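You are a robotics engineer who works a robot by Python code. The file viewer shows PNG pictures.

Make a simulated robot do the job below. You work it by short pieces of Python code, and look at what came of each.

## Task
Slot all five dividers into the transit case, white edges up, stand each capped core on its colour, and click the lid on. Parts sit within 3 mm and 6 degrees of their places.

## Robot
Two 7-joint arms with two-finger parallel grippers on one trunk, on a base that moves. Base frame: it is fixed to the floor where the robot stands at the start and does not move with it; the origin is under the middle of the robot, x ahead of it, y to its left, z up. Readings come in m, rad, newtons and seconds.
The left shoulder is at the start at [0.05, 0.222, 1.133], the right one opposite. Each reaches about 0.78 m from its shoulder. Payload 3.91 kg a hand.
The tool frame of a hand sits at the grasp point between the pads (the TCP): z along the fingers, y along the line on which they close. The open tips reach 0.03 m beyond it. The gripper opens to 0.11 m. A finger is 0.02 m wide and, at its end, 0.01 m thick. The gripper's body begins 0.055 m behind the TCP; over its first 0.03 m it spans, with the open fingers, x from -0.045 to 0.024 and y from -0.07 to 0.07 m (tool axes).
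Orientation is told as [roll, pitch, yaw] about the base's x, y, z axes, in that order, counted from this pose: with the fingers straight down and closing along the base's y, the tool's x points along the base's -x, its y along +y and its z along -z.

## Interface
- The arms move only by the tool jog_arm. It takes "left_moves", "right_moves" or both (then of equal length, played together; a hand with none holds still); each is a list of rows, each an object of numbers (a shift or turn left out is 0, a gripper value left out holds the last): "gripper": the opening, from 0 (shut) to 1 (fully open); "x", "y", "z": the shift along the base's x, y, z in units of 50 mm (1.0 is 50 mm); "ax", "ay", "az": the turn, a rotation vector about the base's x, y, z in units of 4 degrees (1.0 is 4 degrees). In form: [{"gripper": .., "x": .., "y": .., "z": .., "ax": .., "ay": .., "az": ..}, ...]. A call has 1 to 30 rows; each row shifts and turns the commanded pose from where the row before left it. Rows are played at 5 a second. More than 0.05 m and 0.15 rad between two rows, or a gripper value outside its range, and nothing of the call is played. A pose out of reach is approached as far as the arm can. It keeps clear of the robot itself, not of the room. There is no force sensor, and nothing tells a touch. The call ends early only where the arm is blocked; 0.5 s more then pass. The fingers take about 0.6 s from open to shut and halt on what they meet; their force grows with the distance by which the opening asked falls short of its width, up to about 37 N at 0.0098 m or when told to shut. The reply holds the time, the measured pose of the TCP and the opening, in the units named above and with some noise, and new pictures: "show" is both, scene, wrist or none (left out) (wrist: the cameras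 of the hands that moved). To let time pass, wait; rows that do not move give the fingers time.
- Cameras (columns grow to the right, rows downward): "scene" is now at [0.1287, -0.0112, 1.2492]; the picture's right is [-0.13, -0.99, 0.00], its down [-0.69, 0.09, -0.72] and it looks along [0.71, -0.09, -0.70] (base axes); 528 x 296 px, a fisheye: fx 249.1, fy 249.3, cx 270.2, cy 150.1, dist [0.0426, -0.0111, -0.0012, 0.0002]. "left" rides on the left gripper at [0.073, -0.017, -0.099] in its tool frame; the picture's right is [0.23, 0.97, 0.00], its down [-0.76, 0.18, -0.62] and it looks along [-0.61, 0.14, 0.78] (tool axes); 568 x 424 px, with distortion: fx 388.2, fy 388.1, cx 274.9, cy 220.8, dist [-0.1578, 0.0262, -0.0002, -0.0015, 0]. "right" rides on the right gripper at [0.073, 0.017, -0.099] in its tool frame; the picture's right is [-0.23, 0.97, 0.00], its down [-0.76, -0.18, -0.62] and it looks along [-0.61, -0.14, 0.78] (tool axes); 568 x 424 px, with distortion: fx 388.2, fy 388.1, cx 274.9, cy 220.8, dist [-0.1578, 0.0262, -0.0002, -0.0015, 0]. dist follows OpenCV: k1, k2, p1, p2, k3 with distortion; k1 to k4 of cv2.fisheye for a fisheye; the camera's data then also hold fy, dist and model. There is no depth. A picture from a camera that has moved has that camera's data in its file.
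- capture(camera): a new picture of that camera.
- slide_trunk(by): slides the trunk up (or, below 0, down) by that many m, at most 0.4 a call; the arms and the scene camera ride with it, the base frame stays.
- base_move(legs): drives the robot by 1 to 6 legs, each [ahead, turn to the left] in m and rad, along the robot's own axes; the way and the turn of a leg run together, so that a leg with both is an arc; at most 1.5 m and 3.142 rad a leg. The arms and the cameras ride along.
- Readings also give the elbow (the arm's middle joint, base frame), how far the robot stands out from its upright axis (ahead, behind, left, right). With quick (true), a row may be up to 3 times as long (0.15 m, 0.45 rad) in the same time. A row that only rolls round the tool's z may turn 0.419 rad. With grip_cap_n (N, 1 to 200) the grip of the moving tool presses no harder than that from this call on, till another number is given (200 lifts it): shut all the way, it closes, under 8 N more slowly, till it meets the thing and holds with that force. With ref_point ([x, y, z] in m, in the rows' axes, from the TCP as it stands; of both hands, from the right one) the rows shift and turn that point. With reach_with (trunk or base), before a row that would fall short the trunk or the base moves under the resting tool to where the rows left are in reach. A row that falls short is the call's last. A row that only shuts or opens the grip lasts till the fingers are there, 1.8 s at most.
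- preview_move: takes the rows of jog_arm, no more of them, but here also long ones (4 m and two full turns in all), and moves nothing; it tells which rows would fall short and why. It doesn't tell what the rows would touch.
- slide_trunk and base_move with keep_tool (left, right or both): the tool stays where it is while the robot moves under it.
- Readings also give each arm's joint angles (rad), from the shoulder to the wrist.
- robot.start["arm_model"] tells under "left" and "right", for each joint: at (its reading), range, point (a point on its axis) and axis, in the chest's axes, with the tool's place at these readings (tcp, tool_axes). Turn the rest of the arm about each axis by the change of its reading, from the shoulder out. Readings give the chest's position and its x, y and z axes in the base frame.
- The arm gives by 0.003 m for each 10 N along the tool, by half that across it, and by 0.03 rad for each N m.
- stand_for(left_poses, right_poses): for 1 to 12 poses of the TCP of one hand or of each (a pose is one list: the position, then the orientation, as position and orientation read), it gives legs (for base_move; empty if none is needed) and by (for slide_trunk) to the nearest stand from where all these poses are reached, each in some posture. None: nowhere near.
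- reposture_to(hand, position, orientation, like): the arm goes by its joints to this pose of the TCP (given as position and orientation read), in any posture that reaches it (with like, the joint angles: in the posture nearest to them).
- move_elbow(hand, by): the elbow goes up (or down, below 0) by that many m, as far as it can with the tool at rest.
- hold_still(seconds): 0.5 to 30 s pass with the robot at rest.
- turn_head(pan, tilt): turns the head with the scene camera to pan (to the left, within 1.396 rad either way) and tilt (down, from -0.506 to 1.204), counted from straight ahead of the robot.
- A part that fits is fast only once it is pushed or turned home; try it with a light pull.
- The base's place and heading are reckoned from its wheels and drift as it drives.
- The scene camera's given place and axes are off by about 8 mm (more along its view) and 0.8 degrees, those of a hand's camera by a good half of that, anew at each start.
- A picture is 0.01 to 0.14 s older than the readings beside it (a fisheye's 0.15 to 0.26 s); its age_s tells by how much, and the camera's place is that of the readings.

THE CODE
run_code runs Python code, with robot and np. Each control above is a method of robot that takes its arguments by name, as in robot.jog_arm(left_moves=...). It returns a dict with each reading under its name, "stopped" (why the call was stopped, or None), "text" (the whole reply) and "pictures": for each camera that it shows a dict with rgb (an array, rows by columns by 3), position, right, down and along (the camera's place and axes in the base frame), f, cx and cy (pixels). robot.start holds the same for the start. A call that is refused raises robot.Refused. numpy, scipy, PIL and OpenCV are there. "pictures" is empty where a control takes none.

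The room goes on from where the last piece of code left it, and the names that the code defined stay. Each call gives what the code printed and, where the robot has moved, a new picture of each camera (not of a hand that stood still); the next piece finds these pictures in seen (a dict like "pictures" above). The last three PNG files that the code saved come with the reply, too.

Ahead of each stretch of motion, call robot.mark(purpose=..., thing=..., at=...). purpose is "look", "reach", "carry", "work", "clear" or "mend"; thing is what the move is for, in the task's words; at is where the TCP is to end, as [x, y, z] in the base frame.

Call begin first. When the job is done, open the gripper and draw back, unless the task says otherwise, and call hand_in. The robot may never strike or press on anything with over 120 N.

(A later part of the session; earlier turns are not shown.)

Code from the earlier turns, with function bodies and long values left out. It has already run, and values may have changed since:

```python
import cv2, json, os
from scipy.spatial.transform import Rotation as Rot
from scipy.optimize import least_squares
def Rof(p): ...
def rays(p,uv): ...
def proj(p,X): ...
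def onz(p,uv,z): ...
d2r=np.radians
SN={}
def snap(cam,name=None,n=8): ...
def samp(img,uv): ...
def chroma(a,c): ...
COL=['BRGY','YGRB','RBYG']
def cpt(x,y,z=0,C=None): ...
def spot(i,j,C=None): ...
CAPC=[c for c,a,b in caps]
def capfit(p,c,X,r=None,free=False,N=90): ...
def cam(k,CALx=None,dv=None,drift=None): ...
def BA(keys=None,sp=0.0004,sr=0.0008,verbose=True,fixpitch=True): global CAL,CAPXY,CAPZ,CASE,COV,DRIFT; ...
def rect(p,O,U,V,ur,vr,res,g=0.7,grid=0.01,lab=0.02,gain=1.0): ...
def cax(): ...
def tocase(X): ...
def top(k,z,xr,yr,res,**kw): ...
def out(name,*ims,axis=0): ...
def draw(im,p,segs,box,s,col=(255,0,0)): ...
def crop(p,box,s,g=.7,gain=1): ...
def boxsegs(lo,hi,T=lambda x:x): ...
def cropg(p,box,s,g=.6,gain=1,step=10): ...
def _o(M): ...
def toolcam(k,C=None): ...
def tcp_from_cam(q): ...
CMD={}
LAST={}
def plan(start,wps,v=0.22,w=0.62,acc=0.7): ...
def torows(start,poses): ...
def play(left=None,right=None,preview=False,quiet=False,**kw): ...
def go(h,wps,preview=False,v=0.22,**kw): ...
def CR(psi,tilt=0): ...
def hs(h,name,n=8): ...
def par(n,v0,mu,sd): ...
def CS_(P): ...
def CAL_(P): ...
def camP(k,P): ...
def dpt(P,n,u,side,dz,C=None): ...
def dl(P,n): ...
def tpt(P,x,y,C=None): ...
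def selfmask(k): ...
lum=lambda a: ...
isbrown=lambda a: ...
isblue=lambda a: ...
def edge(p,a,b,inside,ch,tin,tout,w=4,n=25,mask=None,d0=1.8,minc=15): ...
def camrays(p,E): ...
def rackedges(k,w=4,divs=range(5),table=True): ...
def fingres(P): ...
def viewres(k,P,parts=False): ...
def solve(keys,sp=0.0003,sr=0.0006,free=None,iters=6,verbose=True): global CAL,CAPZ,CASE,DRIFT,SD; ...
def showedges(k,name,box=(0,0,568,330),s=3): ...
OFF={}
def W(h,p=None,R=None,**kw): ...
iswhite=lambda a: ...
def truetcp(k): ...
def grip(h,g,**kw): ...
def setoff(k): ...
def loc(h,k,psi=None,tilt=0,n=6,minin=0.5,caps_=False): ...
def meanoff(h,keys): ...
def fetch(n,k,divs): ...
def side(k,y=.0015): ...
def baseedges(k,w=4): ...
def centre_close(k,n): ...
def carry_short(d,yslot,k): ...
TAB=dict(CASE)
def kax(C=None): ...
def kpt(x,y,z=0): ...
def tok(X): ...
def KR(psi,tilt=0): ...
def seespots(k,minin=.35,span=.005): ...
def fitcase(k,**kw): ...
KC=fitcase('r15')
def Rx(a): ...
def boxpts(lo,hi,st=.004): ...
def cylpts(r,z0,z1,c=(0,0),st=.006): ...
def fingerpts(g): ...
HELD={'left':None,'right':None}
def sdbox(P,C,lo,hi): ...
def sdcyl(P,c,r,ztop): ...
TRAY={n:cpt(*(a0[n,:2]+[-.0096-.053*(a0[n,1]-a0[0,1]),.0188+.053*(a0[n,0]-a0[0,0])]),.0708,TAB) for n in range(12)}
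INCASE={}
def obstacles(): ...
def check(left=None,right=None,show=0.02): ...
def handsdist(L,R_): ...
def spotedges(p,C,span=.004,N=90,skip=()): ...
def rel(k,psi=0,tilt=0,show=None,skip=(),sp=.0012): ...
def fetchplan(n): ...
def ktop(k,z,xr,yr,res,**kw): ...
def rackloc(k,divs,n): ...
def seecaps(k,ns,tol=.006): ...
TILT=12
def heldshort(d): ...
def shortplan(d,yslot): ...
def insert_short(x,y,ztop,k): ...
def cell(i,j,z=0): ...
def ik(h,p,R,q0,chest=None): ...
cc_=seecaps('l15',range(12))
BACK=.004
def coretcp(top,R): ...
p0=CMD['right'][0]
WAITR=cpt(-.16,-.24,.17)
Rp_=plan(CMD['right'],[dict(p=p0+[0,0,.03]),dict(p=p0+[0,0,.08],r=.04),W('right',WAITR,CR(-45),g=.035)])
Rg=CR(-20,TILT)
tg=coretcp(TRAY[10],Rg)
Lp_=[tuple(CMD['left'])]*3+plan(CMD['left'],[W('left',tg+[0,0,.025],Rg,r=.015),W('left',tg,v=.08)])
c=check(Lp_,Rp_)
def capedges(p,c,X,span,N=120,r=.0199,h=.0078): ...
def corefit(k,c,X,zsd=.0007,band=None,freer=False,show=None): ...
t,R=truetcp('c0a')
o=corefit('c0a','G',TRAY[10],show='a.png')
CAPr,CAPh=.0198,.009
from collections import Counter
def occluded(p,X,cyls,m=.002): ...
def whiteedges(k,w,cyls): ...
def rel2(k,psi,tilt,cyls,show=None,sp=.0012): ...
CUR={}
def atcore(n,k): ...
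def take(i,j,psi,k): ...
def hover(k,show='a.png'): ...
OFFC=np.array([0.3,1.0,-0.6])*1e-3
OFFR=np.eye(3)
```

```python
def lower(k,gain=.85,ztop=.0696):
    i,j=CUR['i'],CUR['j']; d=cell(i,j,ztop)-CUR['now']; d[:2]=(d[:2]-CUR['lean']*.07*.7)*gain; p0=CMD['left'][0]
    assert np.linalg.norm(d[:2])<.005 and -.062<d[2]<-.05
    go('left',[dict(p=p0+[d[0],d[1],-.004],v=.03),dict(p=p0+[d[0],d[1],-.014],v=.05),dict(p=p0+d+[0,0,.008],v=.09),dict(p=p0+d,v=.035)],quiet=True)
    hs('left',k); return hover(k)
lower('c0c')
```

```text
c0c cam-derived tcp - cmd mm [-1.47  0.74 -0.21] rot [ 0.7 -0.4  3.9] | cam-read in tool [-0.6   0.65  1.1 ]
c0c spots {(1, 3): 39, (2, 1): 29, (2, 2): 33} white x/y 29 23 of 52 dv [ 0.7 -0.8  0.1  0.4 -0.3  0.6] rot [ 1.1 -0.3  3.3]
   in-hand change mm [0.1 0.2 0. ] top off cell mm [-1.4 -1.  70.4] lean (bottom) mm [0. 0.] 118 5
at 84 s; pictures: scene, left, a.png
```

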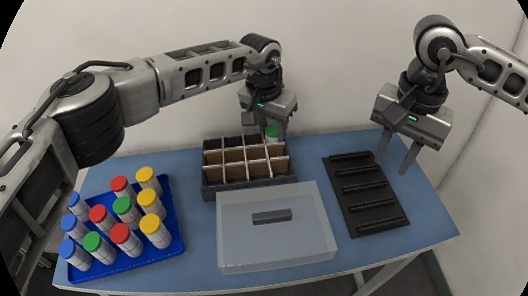

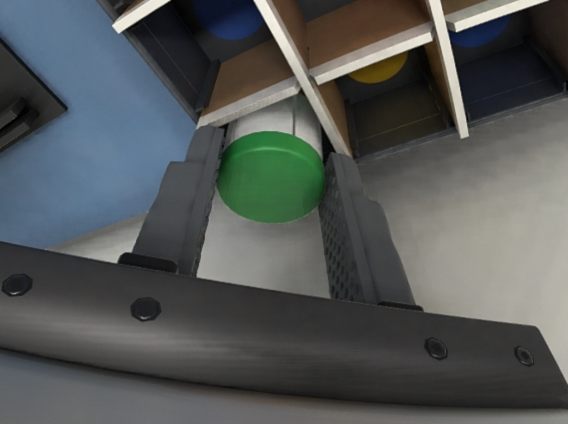

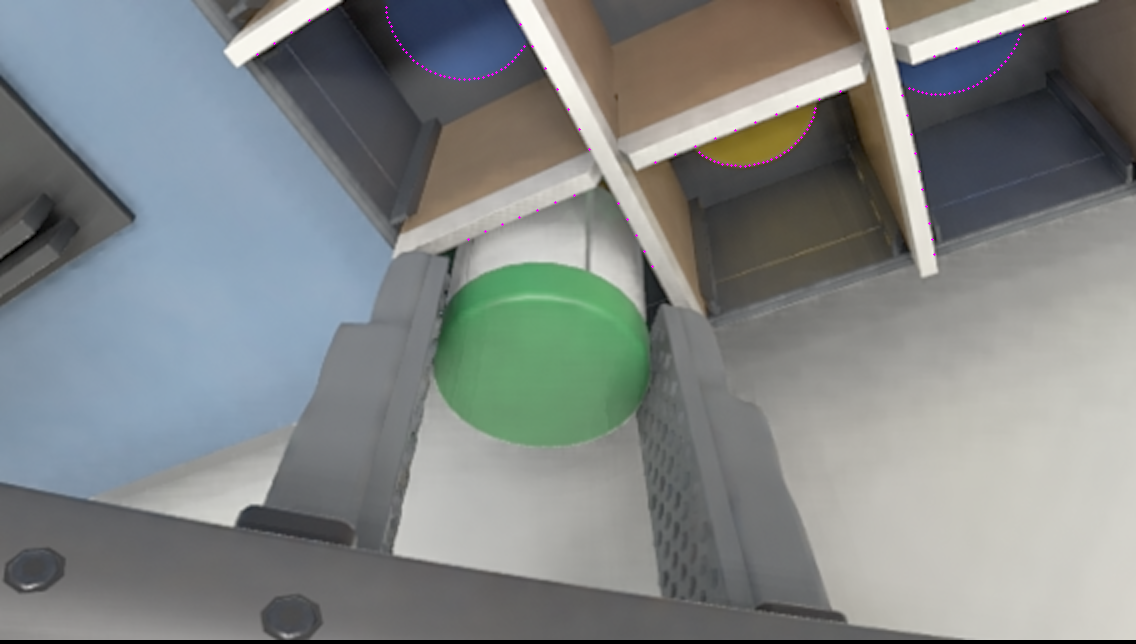

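```python
NAME={'R':'red','G':'green','B':'blue','Y':'yellow'}
def offs(k):
    t,R=truetcp(k); return np.round(kax()@(t-SN[k]['cmd'][0])*1e3,1)
print(offs('c0a'),offs('c0b'),offs('c0c'))
OFFT=np.array([0.6,0.2,-0.2])*1e-3
def release():
    INCASE[(CUR['i'],CUR['j'])]=CUR['now'].copy(); HELD['left']=None
    robot.mark(purpose='clear',thing=NAME[CAPC[CUR['n']]]+' core',at=list(CMD['left'][0]+[0,0,.045]))
    grip('left',.0465,quiet=True)
def nextcore(n,psi,k,g=.052):
    p0=CMD['left'][0]; Rg=CR(psi,TILT); OFF['left']=(OFFT.copy(),np.eye(3)); tg=coretcp(TRAY[n],Rg)
    Lp_=plan(CMD['left'],[dict(p=p0+[0,0,.022],v=.12),dict(p=p0+[0,0,.048],r=.022),W('left',tg+[0,0,.048],Rg,g=g,r=.022),W('left',tg+[0,0,.022]),W('left',tg,v=.09)])
    c=check(Lp_,show=.012); o=play(left=Lp_,preview=True)
    assert min(v for a,v in c.items() if a!=('left','fing','cores'))>.0025 and c[('left','fing','cores')]>.001 and 'every row is in reach' in o['text']
    robot.mark(purpose='reach',thing=NAME[CAPC[n]]+' core',at=list(tg))
    play(left=Lp_); hs('left',k); snap('scene','s_'+k); return atcore(n,k)
def scenecaps(k):
    o_={}
    for (i,j),X in INCASE.items():
        try:
            o=corefit(k,COL[i][j],np.r_[X[:2],KC['z']+.0702],zsd=1e-5); o_[(i,j)]=(np.round((tok(o['top'])-tok(cell(i,j)))[0,:2]*1e3,1).tolist(),o['n'])
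        except Exception as e: o_[(i,j)]=None
    print('scene',o_)
release(); nextcore(8,-25,'c1a'); rel2('s_c1a',0,0,[]) if False else None; scenecaps('s_c1a')
```

```text
[ 0.9 -0.8  0.2] [ 0.1  3.  -1.7] [-1.5  1.8 -0.9]
rows 12 {'left-fing-longs': (6.2, 0.0), 'left-fing-shorts': (6.2, 0.0), 'left-fing-tray': (6.0, 11.25), 'left-fing-cores': (3.2, 0.0), 'hands': (144.1, 2.0)}
12 rows every row is in reach
left t 87.1 rows 12 case xyz mm [-61.9 224.2  89. ] err mm [-2.7  0.6  1.8] rot err mrad [ 1.   3.3 -1.5] gap 0.0514 q [ 1.68  0.91 -1.9   1.83 -1.68  1.13 -2.62]
c1a cam-derived tcp - cmd mm [-0.56  0.18  1.02] rot [ 1.4  3.1 -1.1] | cam-read in tool [-1.99  0.24  1.2 ]
core 8 Y grip point in tool mm [-7.8  0.1 23.5] edges 120 band -40.0 31
scene {(2, 3): ([-1.2, -0.1], 72)}
at 87 s; pictures: scene, left
```

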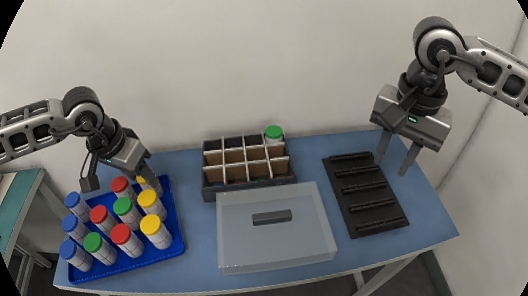

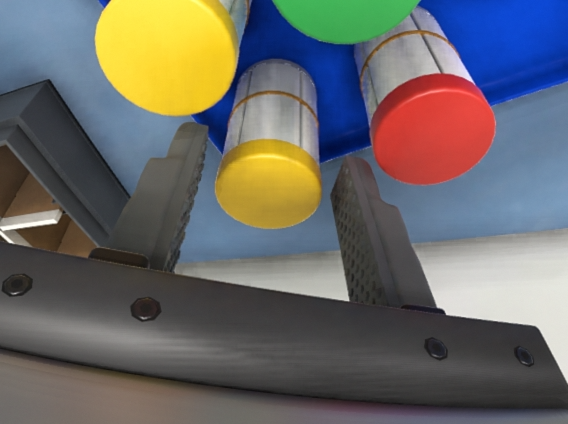

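```python
def settle(g,k):
    n=CUR['n']
    if abs(g[0]+.0035)>.0022 or abs(g[1])>.0025 or abs(g[2]-.0215)>.0025:
        t,R=truetcp(k); d=R@(g-[-.0035,0,.0215]); p0=CMD['left'][0]
        assert np.linalg.norm(d)<.008
        play(left=[(p0+d,CMD['left'][1],.047/.11)],quiet=True); hs('left',k+'2'); return atcore(n,k+'2')
    return g
t,R=truetcp('c1a'); g=CUR['top']+.004*CUR['down']
settle(g,'c1a')
OFFC=np.array([-0.3,1.8,-1.0])*1e-3
take(2,2,-41,'c1b'); print(offs('c1b'))
```

```text
c1a2 cam-derived tcp - cmd mm [-0.24  1.65  0.26] rot [ 1.9  1.9 -0.6] | cam-read in tool [-1.1   1.41  1.11]
core 8 Y grip point in tool mm [-2.7 -0.6 20.5] edges 120 band -39.9 31
gap 0.0395
rows 12 {'left-fing-tray': (10.5, 0.0), 'left-body-wall': (17.3, 11.0), 'left-held-table': (4.1, 0.0), 'left-held-casewall': (16.2, 12.0), 'left-held-longs': (7.4, 12.0), 'left-held-shorts': (7.4, 12.0), 'left-held-cores': (9.0, 11.0), 'hands': (180.5, 11.75)}
12 rows every row is in reach
left t 91.7 rows 12 case xyz mm [ 38.4 -16.3 143. ] err mm [-0.4  2.5 -0.5] rot err mrad [ 0.8 -2.4  4.7] gap 0.0395 q [ 1.66  0.06 -1.75  0.98 -1.45  1.27 -2.91]
c1b cam-derived tcp - cmd mm [-0.54  3.07 -1.6 ] rot [ 1.3 -2.4  3. ] | cam-read in tool [0.63 0.43 0.98]
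c1b spots {(1, 3): 31, (2, 1): 42, (2, 2): 7} white x/y 28 29 of 57 dv [-0.4 -0.1  0.2  0.2 -0.1 -0.1] rot [ 0.9 -2.3  3. ]
   in-hand change mm [-0.   0.2 -0.2] top off cell mm [  0.3   0.8 126.5] lean (bottom) mm [-0.3  0.2] 114 31
[-0.2  2.7 -1.8]
at 92 s; pictures: scene, left, a.png
```

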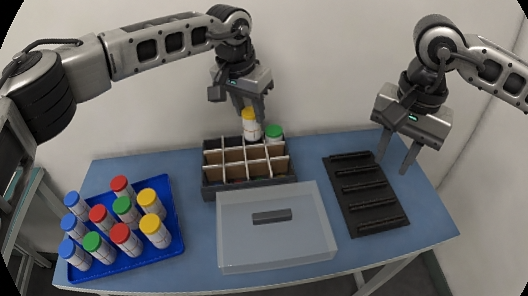

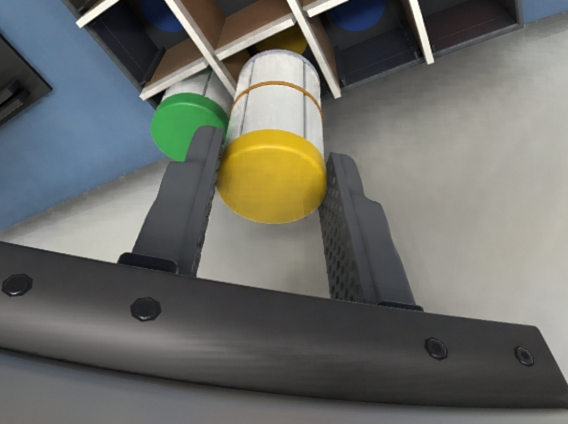

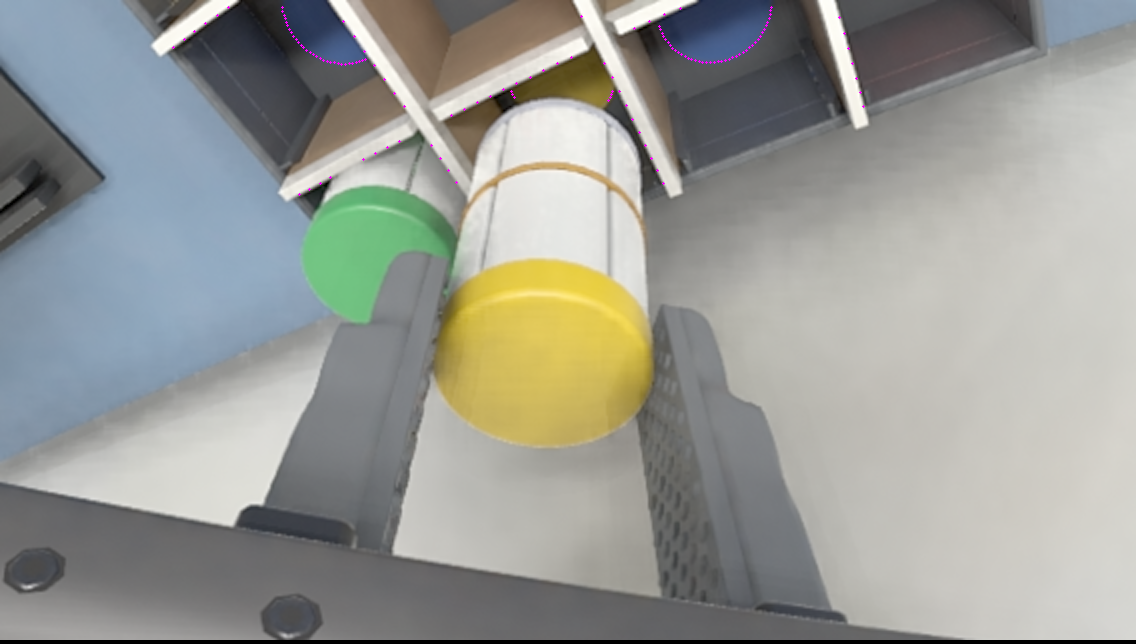

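```python
RELAX=np.array([-1.0,-1.0,0])*1e-3
def lower(k,ztop=.0694,dpsi=0):
    i,j=CUR['i'],CUR['j']; d=cell(i,j,ztop)-CUR['now']-RELAX@kax(); d[:2]-=CUR['lean']*.07*.6; p0,R0_=CMD['left'][:2]
    assert np.linalg.norm(d[:2])<.005 and -.062<d[2]<-.05
    Rz=Rot.from_euler('z',d2r(dpsi)).as_matrix(); a=R0_@CUR['top']; d+=a-Rz@a; CUR['psi']+=dpsi
    Lp_=plan(CMD['left'],[dict(p=p0+[d[0],d[1],-.005],R=Rz@R0_,v=.04),dict(p=p0+[d[0],d[1],-.014],v=.06),dict(p=p0+d+[0,0,.008],v=.09),dict(p=p0+d,v=.035)])
    c=check(Lp_,show=.008)
    assert c.get(('left','fing','cores'),1)>.002 and c[('left','fing','longs')]>.002 and c[('left','body','wall')]>.005
    play(left=Lp_,quiet=True); hs('left',k); r_=hover(k); print('off',offs(k),'q7',LAST['left_joint angles'][6]); return r_
def release():
    INCASE[(CUR['i'],CUR['j'])]=CUR['now'].copy(); HELD['left']=None
    robot.mark(purpose='clear',thing=NAME[CAPC[CUR['n']]]+' core',at=list(CMD['left'][0]+[0,0,.045]))
    grip('left',.0455,quiet=True)
lower('c1c',dpsi=-2)
```

```text
rows 6 {'left-fing-longs': (3.1, 6.0), 'left-fing-shorts': (3.2, 6.0), 'left-fing-cores': (4.4, 4.5), 'left-held-table': (3.6, 6.0), 'left-held-casewall': (1.5, 2.75), 'left-held-longs': (3.4, 5.75), 'left-held-shorts': (1.5, 6.0), 'hands': (180.8, 0.0)}
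c1c cam-derived tcp - cmd mm [ 0.57  0.81 -0.09] rot [ 2.9 -0.3  1.2] | cam-read in tool [-1.09  1.49 -0.33]
c1c spots {(1, 2): 37, (1, 3): 15, (2, 0): 29, (2, 1): 35} white x/y 38 35 of 73 dv [-0.5 -1.9 -0.1 -0.  -0.4 -1. ] rot [ 2.  -0.2  1.5]
   in-hand change mm [ 0.   0.1 -0.2] top off cell mm [ 0.5 -0.9 69.8] lean (bottom) mm [0. 0.] 114 9
off [-0.7  0.9 -1.4] q7 -2.958
at 93 s; pictures: scene, left, a.png
```

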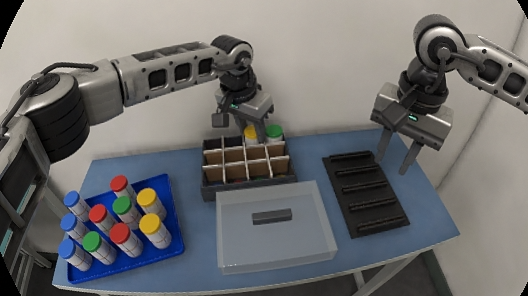

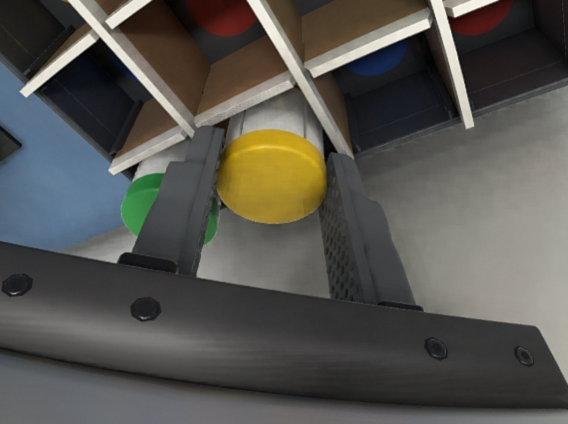

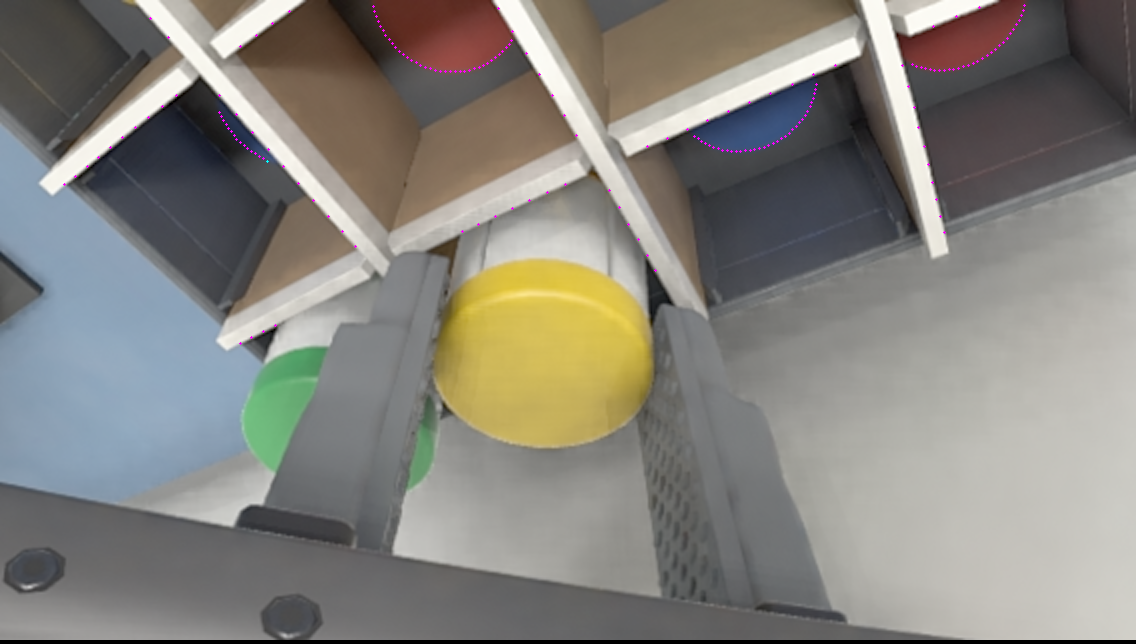

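```python
RELAX=np.array([-0.9,-1.5,0])*1e-3
TOBS={}
def trayobs(k):
    p=cam(k); o_={}
    for n,X in TRAY.items():
        c=(X-p['position'])@Rof(p)
        if c[2]<.03: continue
        uv=proj(p,X)[0]
        if not(20<uv[0]<548 and 15<uv[1]<260) or np.hypot(c[0],c[1])>1.1*c[2]: continue
        try: o=corefit(k,CAPC[n],np.r_[X[:2],TAB['z']+.0708],zsd=1e-5)
        except Exception: continue
        if o['n']>=85 and np.linalg.norm(o['top']-X)<.007:
            v_=X-p['position']; v_[2]=0; o_[n]=o['top'][:2]+.0004*v_[:2]/np.linalg.norm(v_)
    TOBS[k]=o_
def trayfit():
    ks=[k for k in TOBS if TOBS[k]]; ns=sorted({n for k in ks for n in TOBS[k]}|set(TRAY)); x0=np.array([TRAY0[n][:2] for n in ns])
    def fn(x):
        C=x[:2*len(ns)].reshape(-1,2); D=x[2*len(ns):].reshape(-1,2)
        return np.concatenate([(TOBS[k][n]-D[a]-C[ns.index(n)])/.0005 for a,k in enumerate(ks) for n in TOBS[k]]+[D.ravel()/.001,(C-x0).ravel()/.002])
    f=least_squares(fn,np.r_[x0.ravel(),np.zeros(2*len(ks))],x_scale=1e-3,loss='soft_l1'); C=f.x[:2*len(ns)].reshape(-1,2)
    print('tray shifts',{n:np.round((C[ns.index(n)]-TRAY[n][:2])*1e3,1).tolist() for n in TRAY})
    for n in TRAY: TRAY[n][:2]=C[ns.index(n)]
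TRAY0={n:X.copy() for n,X in TRAY.items()}
for k in ('l7','l11','l15','c0a','c1a','c1a2'): trayobs(k)
print({k:list(v) for k,v in TOBS.items()}); trayfit()
BACK=.0035; OFFT=np.array([0.0,0.4,0.2])*1e-3
release(); g=nextcore(11,-12,'c2a'); scenecaps('s_c2a')
```

```text
{'l7': [4, 9], 'l11': [0, 1, 2, 5, 6, 9], 'l15': [5, 11], 'c0a': [11], 'c1a': [9], 'c1a2': [9]}
tray shifts {0: [-0.1, -0.1], 1: [0.6, -0.0], 2: [0.8, 0.1], 3: [0.0, 0.0], 4: [0.1, -0.2], 5: [0.9, -0.4], 6: [0.8, 0.1], 7: [0.0, 0.0], 9: [1.6, -0.2], 11: [1.3, -0.6]}
rows 15 {'left-fing-longs': (5.2, 0.0), 'left-fing-shorts': (5.2, 0.0), 'left-fing-tray': (6.0, 14.5), 'left-fing-cores': (1.8, 0.0), 'hands': (182.2, 1.5)}
15 rows every row is in reach
left t 97.9 rows 15 case xyz mm [-109.   401.9   87. ] err mm [-1.7  1.4  0.1] rot err mrad [ 0.9 -1.6  2.8] gap 0.0514 q [ 1.69  1.4  -1.9   1.86 -1.67  1.16 -2.86]
c2a cam-derived tcp - cmd mm [ 0.76  1.96 -0.66] rot [-0.1  0.9  1.5] | cam-read in tool [-2.2   0.75  1.23]
core 11 B grip point in tool mm [-4.1 -2.4 21.1] edges 77 band -39.2 31
scene {(2, 3): ([-1.4, -0.1], 72), (2, 2): ([0.9, 0.1], 120)}
at 98 s; pictures: scene, left
```

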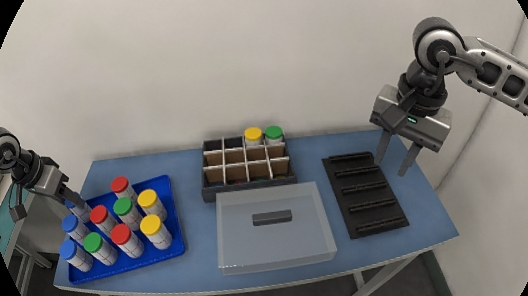

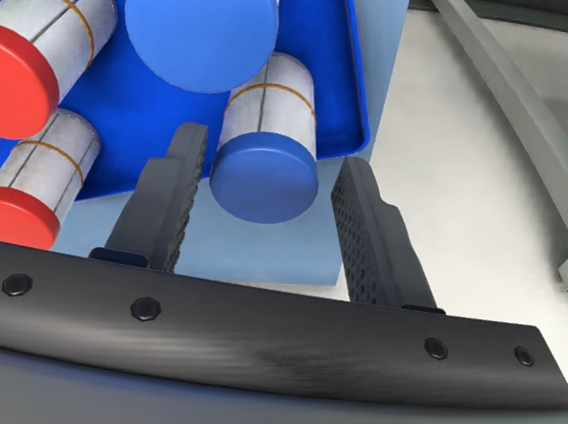

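```python
def settle(g,k):
    n=CUR['n']
    if abs(g[0]+.0035)>.0022 or abs(g[1])>.0015 or abs(g[2]-.0218)>.0022:
        t,R=truetcp(k); d=R@(g-[-.0035,0,.0218])*.8; p0=CMD['left'][0]
        assert np.linalg.norm(d)<.008
        play(left=[(p0+d,CMD['left'][1],.046/.11)],quiet=True); hs('left',k+'2'); return atcore(n,k+'2')
    return g
trayobs('c2a')
settle(g,'c2a'); take(2,1,-43,'c2b'); print(offs('c2b'))
```

```text
c2a2 cam-derived tcp - cmd mm [-2.13  0.54 -0.37] rot [ 0.6 -0.7  0.8] | cam-read in tool [-0.71 -0.08  0.55]
core 11 B grip point in tool mm [-4.2  0.1 21.2] edges 74 band -39.2 31
gap 0.0393
rows 15 {'left-body-wall': (18.0, 14.0), 'left-held-table': (5.2, 0.0), 'left-held-casewall': (16.2, 15.0), 'left-held-longs': (7.4, 15.0), 'left-held-shorts': (7.4, 15.0), 'left-held-cores': (8.9, 14.0), 'hands': (216.7, 14.25)}
15 rows every row is in reach
left t 103.1 rows 15 case xyz mm [ 35.5  31.3 142.2] err mm [-1.2  0.6 -1.7] rot err mrad [ 0.4 -4.6  0.9] gap 0.0393 q [ 1.68  0.22 -1.78  1.13 -1.43  1.25 -2.96]
c2b cam-derived tcp - cmd mm [ 1.13  1.3  -1.86] rot [-0.4 -1.7  3.2] | cam-read in tool [-1.49  1.87  0.53]
c2b spots {(1, 2): 33, (2, 0): 42, (2, 1): 10} white x/y 48 39 of 87 dv [-0.5 -1.  -0.3  0.3 -0.9  1.8] rot [ 0.2 -1.8  1.3]
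   in-hand change mm [-0.2  0.   0.1] top off cell mm [  0.7  -1.2 125.6] lean (bottom) mm [-0.3  0.2] 97 31
[ 0.2  1.  -2.4]
at 103 s; pictures: scene, left, a.png
```

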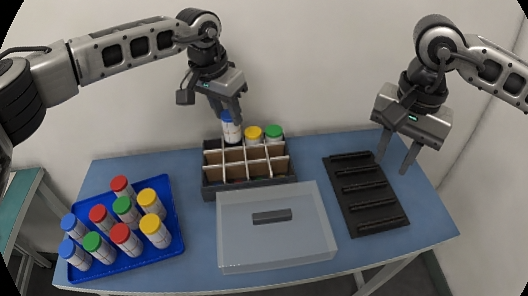

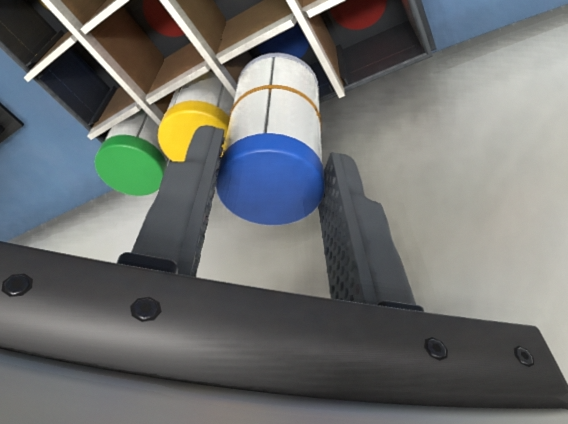

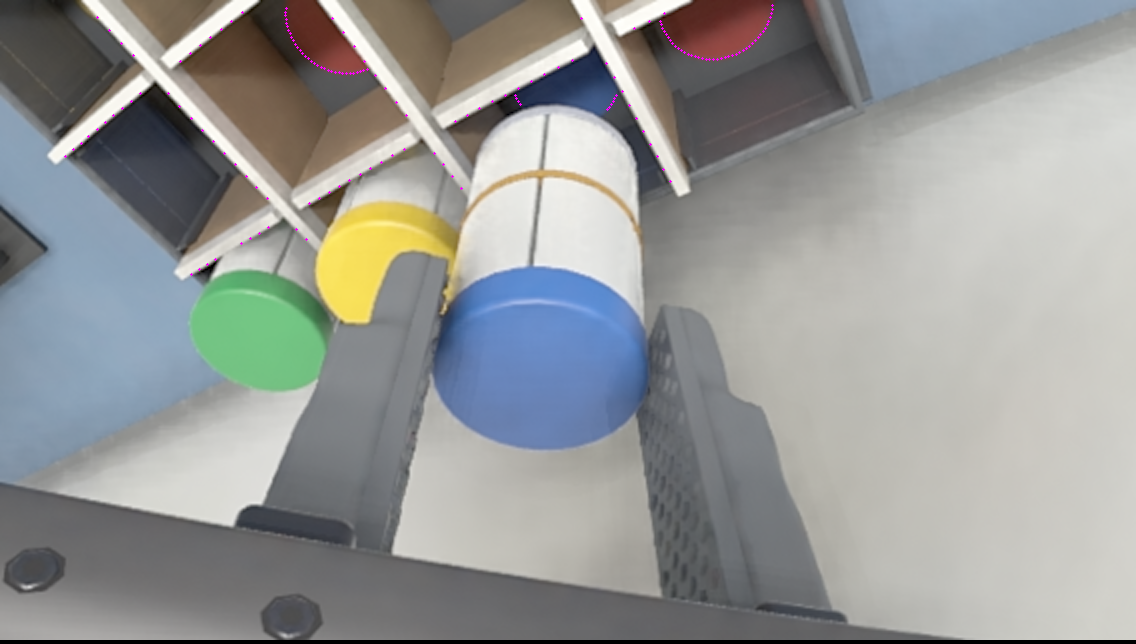

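```python
FIN=np.array([-0.9,1.2,0])*1e-3
def setrelax(k):
    global RELAX
    o=offs(k)*1e-3; RELAX=np.r_[0.75*(FIN-o)[:2],0]
setrelax('c2b'); lower('c2c')
```

```text
rows 5 {'left-fing-longs': (3.8, 5.0), 'left-fing-shorts': (3.8, 5.0), 'left-fing-cores': (6.5, 3.75), 'left-held-table': (3.9, 5.0), 'left-held-casewall': (2.0, 1.75), 'left-held-longs': (3.0, 0.75), 'left-held-shorts': (2.4, 1.0), 'hands': (216.2, 0.0)}
c2c cam-derived tcp - cmd mm [-0.73  1.21 -0.99] rot [-2.6 -2.6  2.7] | cam-read in tool [-0.29  0.93  1.43]
c2c spots {(1, 1): 27, (1, 2): 11, (2, 0): 35} white x/y 45 39 of 84 dv [-0.5 -0.7 -0.   0.2 -0.2  1.2] rot [-2.2 -2.5  1.8]
   in-hand change mm [-0.2 -0.1  0. ] top off cell mm [-0.5 -0.3 70.4] lean (bottom) mm [0. 0.] 96 7
off [-1.3  1.1 -1.5] q7 -2.953
at 104 s; pictures: scene, left, a.png
```

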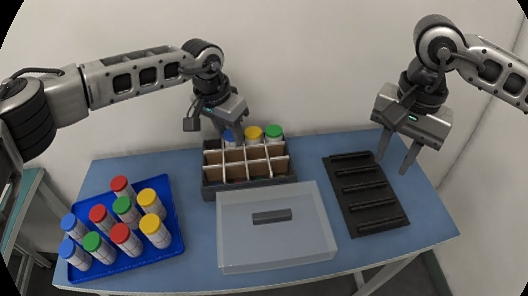

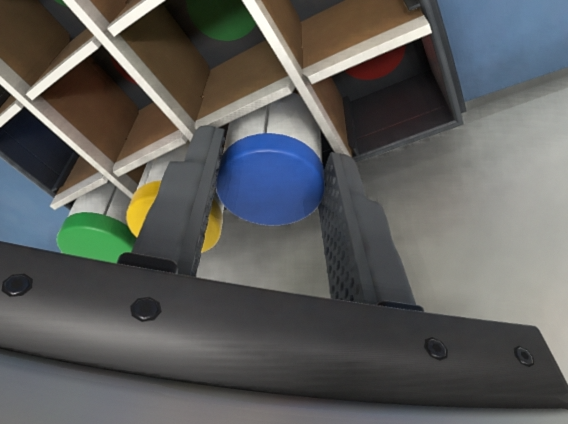

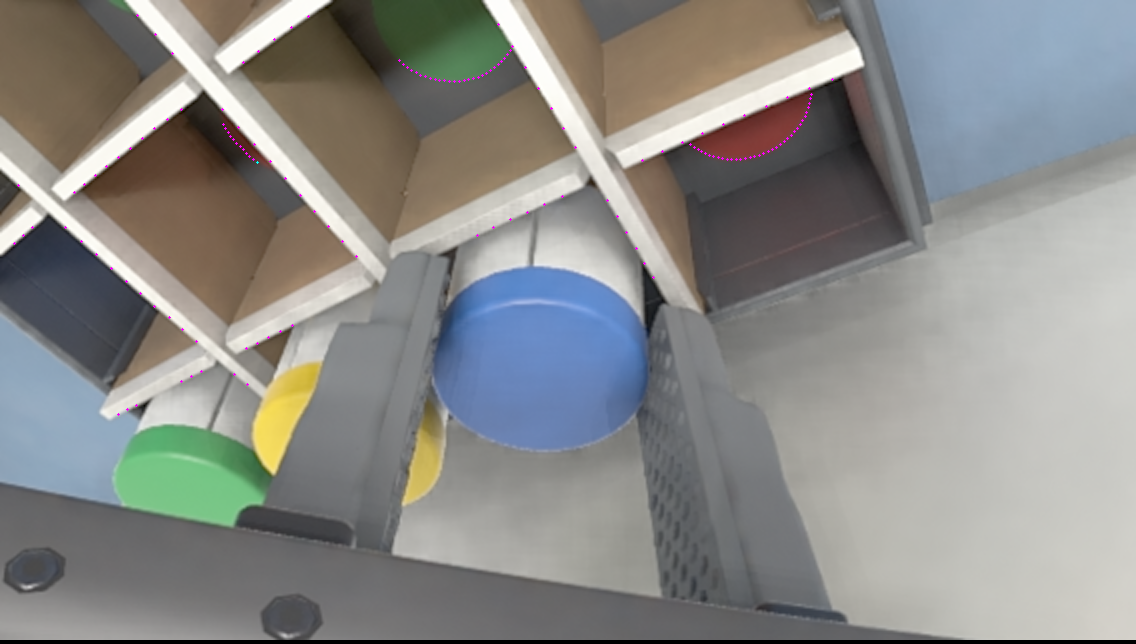

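```python
OFFC=np.array([-0.8,1.3,-1.5])*1e-3; OFFT=np.array([-0.3,0.9,0.0])*1e-3
NC=[3]
def cycle(n,psi_pick,i,j,psi):
    e=(tok(CUR['now'])-tok(cell(CUR['i'],CUR['j'])))[0]; assert np.linalg.norm(e[:2])<.002 and .069<e[2]<.0712
    k='c%d'%NC[0]; NC[0]+=1
    release(); g=nextcore(n,psi_pick,k+'a'); scenecaps('s_'+k+'a'); trayobs(k+'a')
    assert np.abs(g-[-.0035,0,.0218]).max()<.0055
    g=settle(g,k+'a'); assert np.abs(g-[-.0035,0,.0218]).max()<.003
    take(i,j,psi,k+'b'); trayfit()
    assert np.linalg.norm(CUR['lean'])*70<1.2
    setrelax(k+'b'); lower(k+'c')
cycle(9,-25,2,0,-42)
```

```text
rows 11 {'left-fing-longs': (6.2, 0.0), 'left-fing-shorts': (6.2, 0.0), 'left-fing-tray': (6.0, 10.5), 'left-fing-cores': (2.1, 0.0), 'hands': (217.7, 1.25)}
11 rows every row is in reach
left t 108.1 rows 11 case xyz mm [-73.2 281.9  88.4] err mm [-0.2  0.7  1.3] rot err mrad [ 0.8 -0.8  1.7] gap 0.0519 q [ 1.69  1.08 -1.92  1.86 -1.67  1.13 -2.76]
c3a cam-derived tcp - cmd mm [-0.44  1.   -1.38] rot [0.3 2.1 0.7] | cam-read in tool [0.87 0.25 2.54]
core 9 R grip point in tool mm [-3.8 -0.8 21.4] edges 118 band -39.7 31
scene {(2, 3): ([-1.4, -0.2], 70), (2, 2): ([1.0, -0.1], 120), (2, 1): ([-0.3, 0.4], 101)}
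gap 0.0397
rows 11 {'left-fing-tray': (9.9, 0.0), 'left-body-wall': (19.2, 10.0), 'left-held-table': (3.9, 0.0), 'left-held-casewall': (16.2, 11.0), 'left-held-longs': (7.4, 11.0), 'left-held-shorts': (7.4, 11.0), 'left-held-cores': (8.3, 10.0), 'hands': (254.2, 10.0)}
11 rows every row is in reach
left t 111.7 rows 11 case xyz mm [ 36.6  79.7 144.3] err mm [-0.   1.1 -0.3] rot err mrad [-0.9 -1.3 -0.2] gap 0.0397 q [ 1.68  0.35 -1.78  1.22 -1.45  1.24 -2.99]
c3b cam-derived tcp - cmd mm [ 1.    1.51 -1.84] rot [-1.4 -2.5 -1.1] | cam-read in tool [-0.29  0.9   1.59]
c3b spots {(1, 1): 18, (2, 0): 18} white x/y 58 42 of 100 dv [ 0.5 -0.7 -1.1  0.2  0.1  0.1] rot [-1.5 -2.2 -1.2]
   in-hand change mm [-0.4  0.1 -0. ] top off cell mm [  1.6   0.6 127. ] lean (bottom) mm [-0.7  0.1] 113 31
tray shifts {0: [-0.1, -0.1], 1: [-0.1, -0.1], 2: [-0.1, -0.1], 3: [0.0, 0.0], 4: [-0.2, -0.1], 5: [-0.1, -0.1], 6: [-0.1, -0.1], 7: [0.0, 0.0]}
rows 5 {'left-fing-longs': (3.9, 5.0), 'left-fing-shorts': (6.4, 5.0), 'left-fing-cores': (5.4, 3.5), 'left-held-table': (3.6, 5.0), 'left-held-casewall': (1.4, 5.0), 'left-held-longs': (3.2, 5.0), 'left-held-shorts': (3.6, 1.0), 'hands': (255.9, 0.0)}
c3c cam-derived tcp - cmd mm [ 0.88  0.81 -2.05] rot [-0.3 -3.4 -0.2] | cam-read in tool [-1.36 -0.27  3.21]
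c3c spots {(1, 0): 43, (1, 1): 3} white x/y 45 32 of 77 dv [ 0.3 -0.4 -2.3  0.1  0.1  0.1] rot [-0.7 -3.3 -0.2]
   in-hand change mm [-0.4  0.1 -0.1] top off cell mm [ 0.4  0.4 70.4] lean (bottom) mm [-2.5 -0.7] 114 18
off [-0.6  2.  -0.9] q7 -2.983
at 113 s; pictures: scene, left, a.png
```

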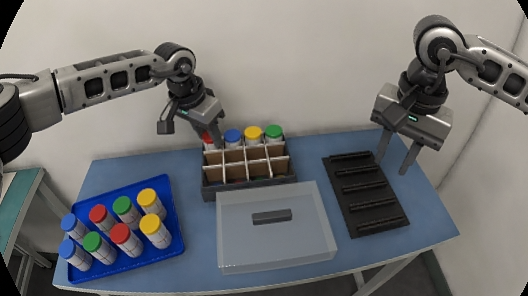

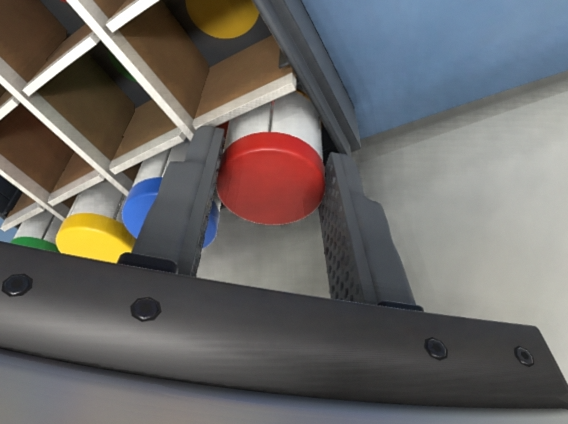

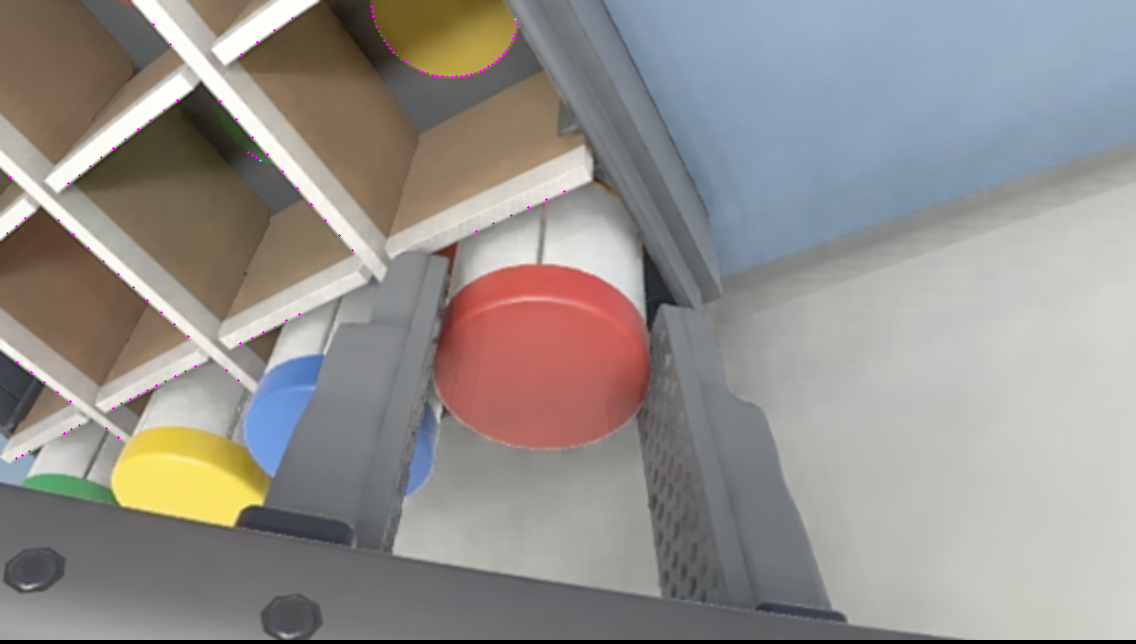

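```python
cycle(7,-15,1,3,-45)
```

```text
rows 13 {'left-fing-longs': (5.7, 0.0), 'left-fing-shorts': (7.0, 0.0), 'left-fing-tray': (6.0, 12.5), 'left-fing-cores': (2.1, 0.0), 'hands': (255.7, 1.25)}
13 rows every row is in reach
left t 117.0 rows 13 case xyz mm [-168.   384.9   87.2] err mm [-0.9  0.6  0.1] rot err mrad [-5.6 -4.9 -2.1] gap 0.0514 q [ 1.74  1.58 -1.96  2.1  -1.74  1.18 -2.84]
c4a cam-derived tcp - cmd mm [-1.96  1.63 -0.47] rot [-3.4 -4.5 -2.8] | cam-read in tool [1.31 0.85 0.28]
core 7 B grip point in tool mm [-3.7 -3.4 19.2] edges 98 band -38.8 31
scene {(2, 3): ([-1.2, -0.2], 64), (2, 2): ([0.8, 0.0], 120), (2, 1): ([-0.4, 0.4], 96), (2, 0): ([0.5, 1.4], 120)}
c4a2 cam-derived tcp - cmd mm [ 1.07  1.85 -0.73] rot [-3.2 -3.8 -3. ] | cam-read in tool [-2.39  0.64  0.73]
core 7 B grip point in tool mm [-2.9 -0.5 21.3] edges 93 band -39.0 31
gap 0.0392
rows 16 {'left-fing-tray': (19.9, 0.0), 'left-held-table': (5.9, 0.0), 'left-held-casewall': (16.2, 16.0), 'left-held-longs': (7.4, 16.0), 'left-held-shorts': (7.4, 16.0), 'left-held-cores': (6.7, 16.0), 'hands': (114.5, 15.0)}
16 rows every row is in reach
left t 122.2 rows 16 case xyz mm [ -5.4 -63.  145.5] err mm [2.2 3.9 0.8] rot err mrad [ 2.4 -0.   2.6] gap 0.0392 q [ 1.69  0.   -1.77  1.11 -1.44  1.25 -2.8 ]
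c4b cam-derived tcp - cmd mm [ 1.2   2.15 -1.23] rot [ 0.7 -2.   1. ] | cam-read in tool [ 0.21 -1.96  2.02]
c4b spots {(1, 2): 38, (1, 3): 10} white x/y 35 30 of 65 dv [ 0.7 -0.3 -0.   0.4  0.1  0.6] rot [ 1.  -1.9  0.7]
   in-hand change mm [ 0.1 -0.2  0.7] top off cell mm [  2.5   0.8 126.4] lean (bottom) mm [0.3 0.2] 93 30
tray shifts {0: [0.0, 0.0], 1: [0.0, 0.0], 2: [0.0, 0.0], 3: [0.0, 0.0], 4: [0.0, 0.0], 5: [0.0, 0.0], 6: [0.0, 0.0]}
rows 5 {'left-fing-longs': (4.7, 5.0), 'left-fing-shorts': (4.8, 5.0), 'left-fing-cores': (4.8, 3.75), 'left-held-table': (4.4, 5.0), 'left-held-casewall': (4.1, 5.0), 'left-held-longs': (1.0, 1.0), 'left-held-shorts': (0.7, 1.0), 'left-held-cores': (4.3, 0.0), 'hands': (116.4, 1.0)}
c4c cam-derived tcp - cmd mm [0.44 0.39 1.78] rot [-0.7 -2.7  1.3] | cam-read in tool [-0.07 -0.25  0.43]
c4c spots {(0, 3): 37, (1, 1): 28, (1, 2): 39} white x/y 37 27 of 64 dv [ 0.5 -1.5  0.4  0.6  0.   0.9] rot [-0.2 -2.5  0.7]
   in-hand change mm [-0.  -0.2  0.6] top off cell mm [ 0.3 -0.7 71.3] lean (bottom) mm [0. 0.] 90 8
off [0.1 1.1 0.3] q7 -2.786
at 124 s; pictures: scene, left, a.png
```

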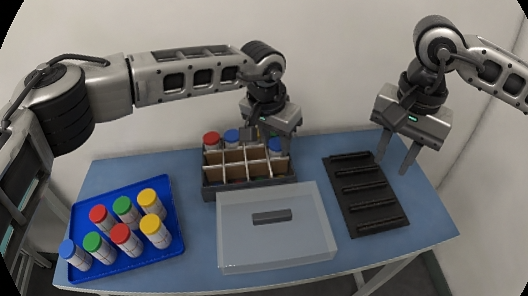

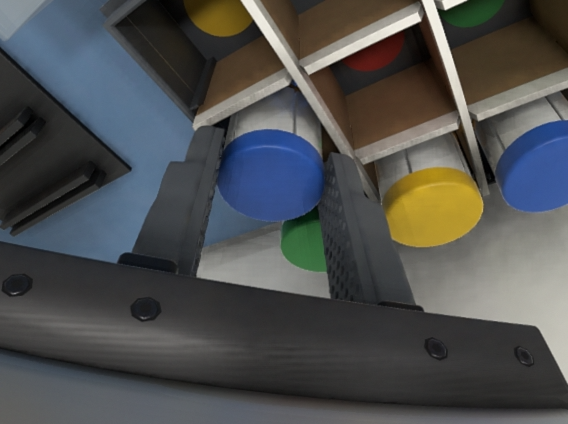

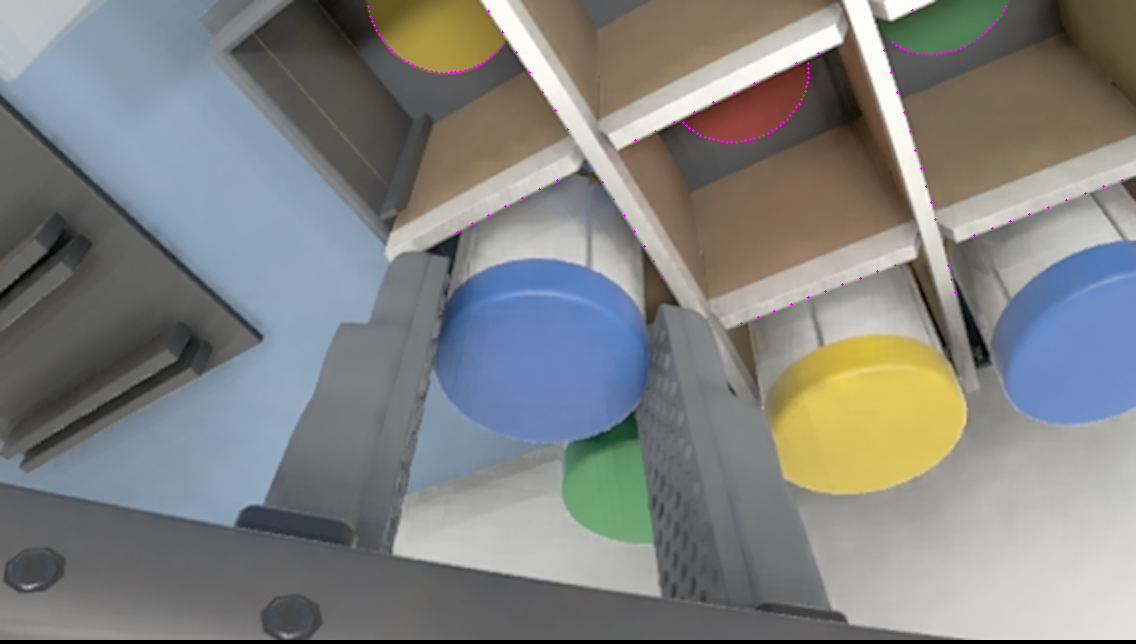

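```python
def cycle(n,psi_pick,i,j,psi):
    e=(tok(CUR['now'])-tok(cell(CUR['i'],CUR['j'])))[0]; assert np.linalg.norm(e[:2])<.002 and .069<e[2]<.0718
    k='c%d'%NC[0]; NC[0]+=1
    release(); g=nextcore(n,psi_pick,k+'a'); scenecaps('s_'+k+'a'); trayobs(k+'a')
    assert np.abs(g-[-.0035,0,.0218]).max()<.0055
    g=settle(g,k+'a'); assert np.abs(g-[-.0035,0,.0218]).max()<.003
    take(i,j,psi,k+'b')
    if TRAY: trayfit()
    assert np.linalg.norm(CUR['lean'])*70<1.2
    setrelax(k+'b'); lower(k+'c')
FIN=np.array([-0.6,1.3,0])*1e-3; OFFC=np.array([-0.3,1.6,-1.5])*1e-3; OFFT=np.array([-0.4,1.3,-0.2])*1e-3
cycle(6,-25,1,2,-45)
```

```text
rows 14 {'left-fing-longs': (6.1, 0.0), 'left-fing-shorts': (6.1, 0.0), 'left-fing-tray': (6.0, 13.5), 'left-fing-cores': (2.6, 0.0), 'hands': (115.2, 1.5)}
14 rows every row is in reach
left t 128.0 rows 14 case xyz mm [-148.4  312.3   87.5] err mm [-0.9  0.5  0.2] rot err mrad [ 1.7 -4.3 -0.8] gap 0.0509 q [ 1.75  1.35 -1.98  2.14 -1.75  1.15 -2.75]
c5a cam-derived tcp - cmd mm [ 1.08  1.73 -0.58] rot [ 3.7 -2.6 -2.2] | cam-read in tool [-1.34  1.8   1.08]
core 6 R grip point in tool mm [-4.  -0.4 22.1] edges 118 band -39.9 31
scene {(2, 3): ([-1.0, -0.1], 66), (2, 2): ([1.0, 0.1], 120), (2, 1): ([-0.4, 0.5], 98), (2, 0): ([0.6, 1.4], 120), (1, 3): ([1.0, -0.3], 98)}
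gap 0.0391
rows 14 {'left-fing-tray': (12.2, 0.0), 'left-held-table': (3.4, 0.0), 'left-held-longs': (7.4, 14.0), 'left-held-shorts': (7.4, 14.0), 'left-held-tray': (16.0, 2.75), 'left-held-cores': (8.5, 13.0), 'hands': (149.0, 13.0)}
14 rows every row is in reach
left t 132.3 rows 14 case xyz mm [-12.4 -16.4 146.5] err mm [-2.3  1.2  1.2] rot err mrad [-1.9  0.7 -0.3] gap 0.0391 q [ 1.72  0.17 -1.79  1.3  -1.45  1.23 -2.79]
c5b cam-derived tcp - cmd mm [-1.72  0.52 -0.32] rot [-2.1  0.6 -0.1] | cam-read in tool [-0.54 -0.24  1.67]
c5b spots {(0, 3): 36, (1, 1): 34, (1, 2): 7} white x/y 45 42 of 87 dv [ 1.3 -0.4  0.1  0.   0.5  0.5] rot [-1.4  0.5 -0. ]
   in-hand change mm [-0.2  0.2 -0.1] top off cell mm [ -0.4   0.1 128. ] lean (bottom) mm [-0.9  0.3] 111 31
tray shifts {0: [0.2, -0.0], 1: [0.4, -0.1], 2: [0.2, -0.0], 3: [0.0, 0.0], 4: [0.1, -0.0], 5: [0.2, -0.0]}
rows 5 {'left-fing-longs': (4.5, 5.0), 'left-fing-shorts': (4.5, 5.0), 'left-held-table': (3.5, 5.0), 'left-held-longs': (1.8, 1.25), 'left-held-shorts': (2.0, 5.0), 'hands': (149.0, 0.0)}
c5c cam-derived tcp - cmd mm [-0.12  1.43 -0.  ] rot [-2.7 -0.8  3.5] | cam-read in tool [0.47 0.42 1.42]
c5c spots {(0, 2): 30, (0, 3): 5, (1, 0): 31, (1, 1): 35} white x/y 42 36 of 78 dv [ 0.1 -1.   0.2  0.4 -0.4  2.7] rot [-1.1 -1.   1.5]
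   in-hand change mm [-0.2  0.1 -0.4] top off cell mm [ 0.8  0.  69.5] lean (bottom) mm [-71.3   3.4] 114 11
off [-0.3  1.7 -0.9] q7 -2.779
at 134 s; pictures: scene, left, a.png
```

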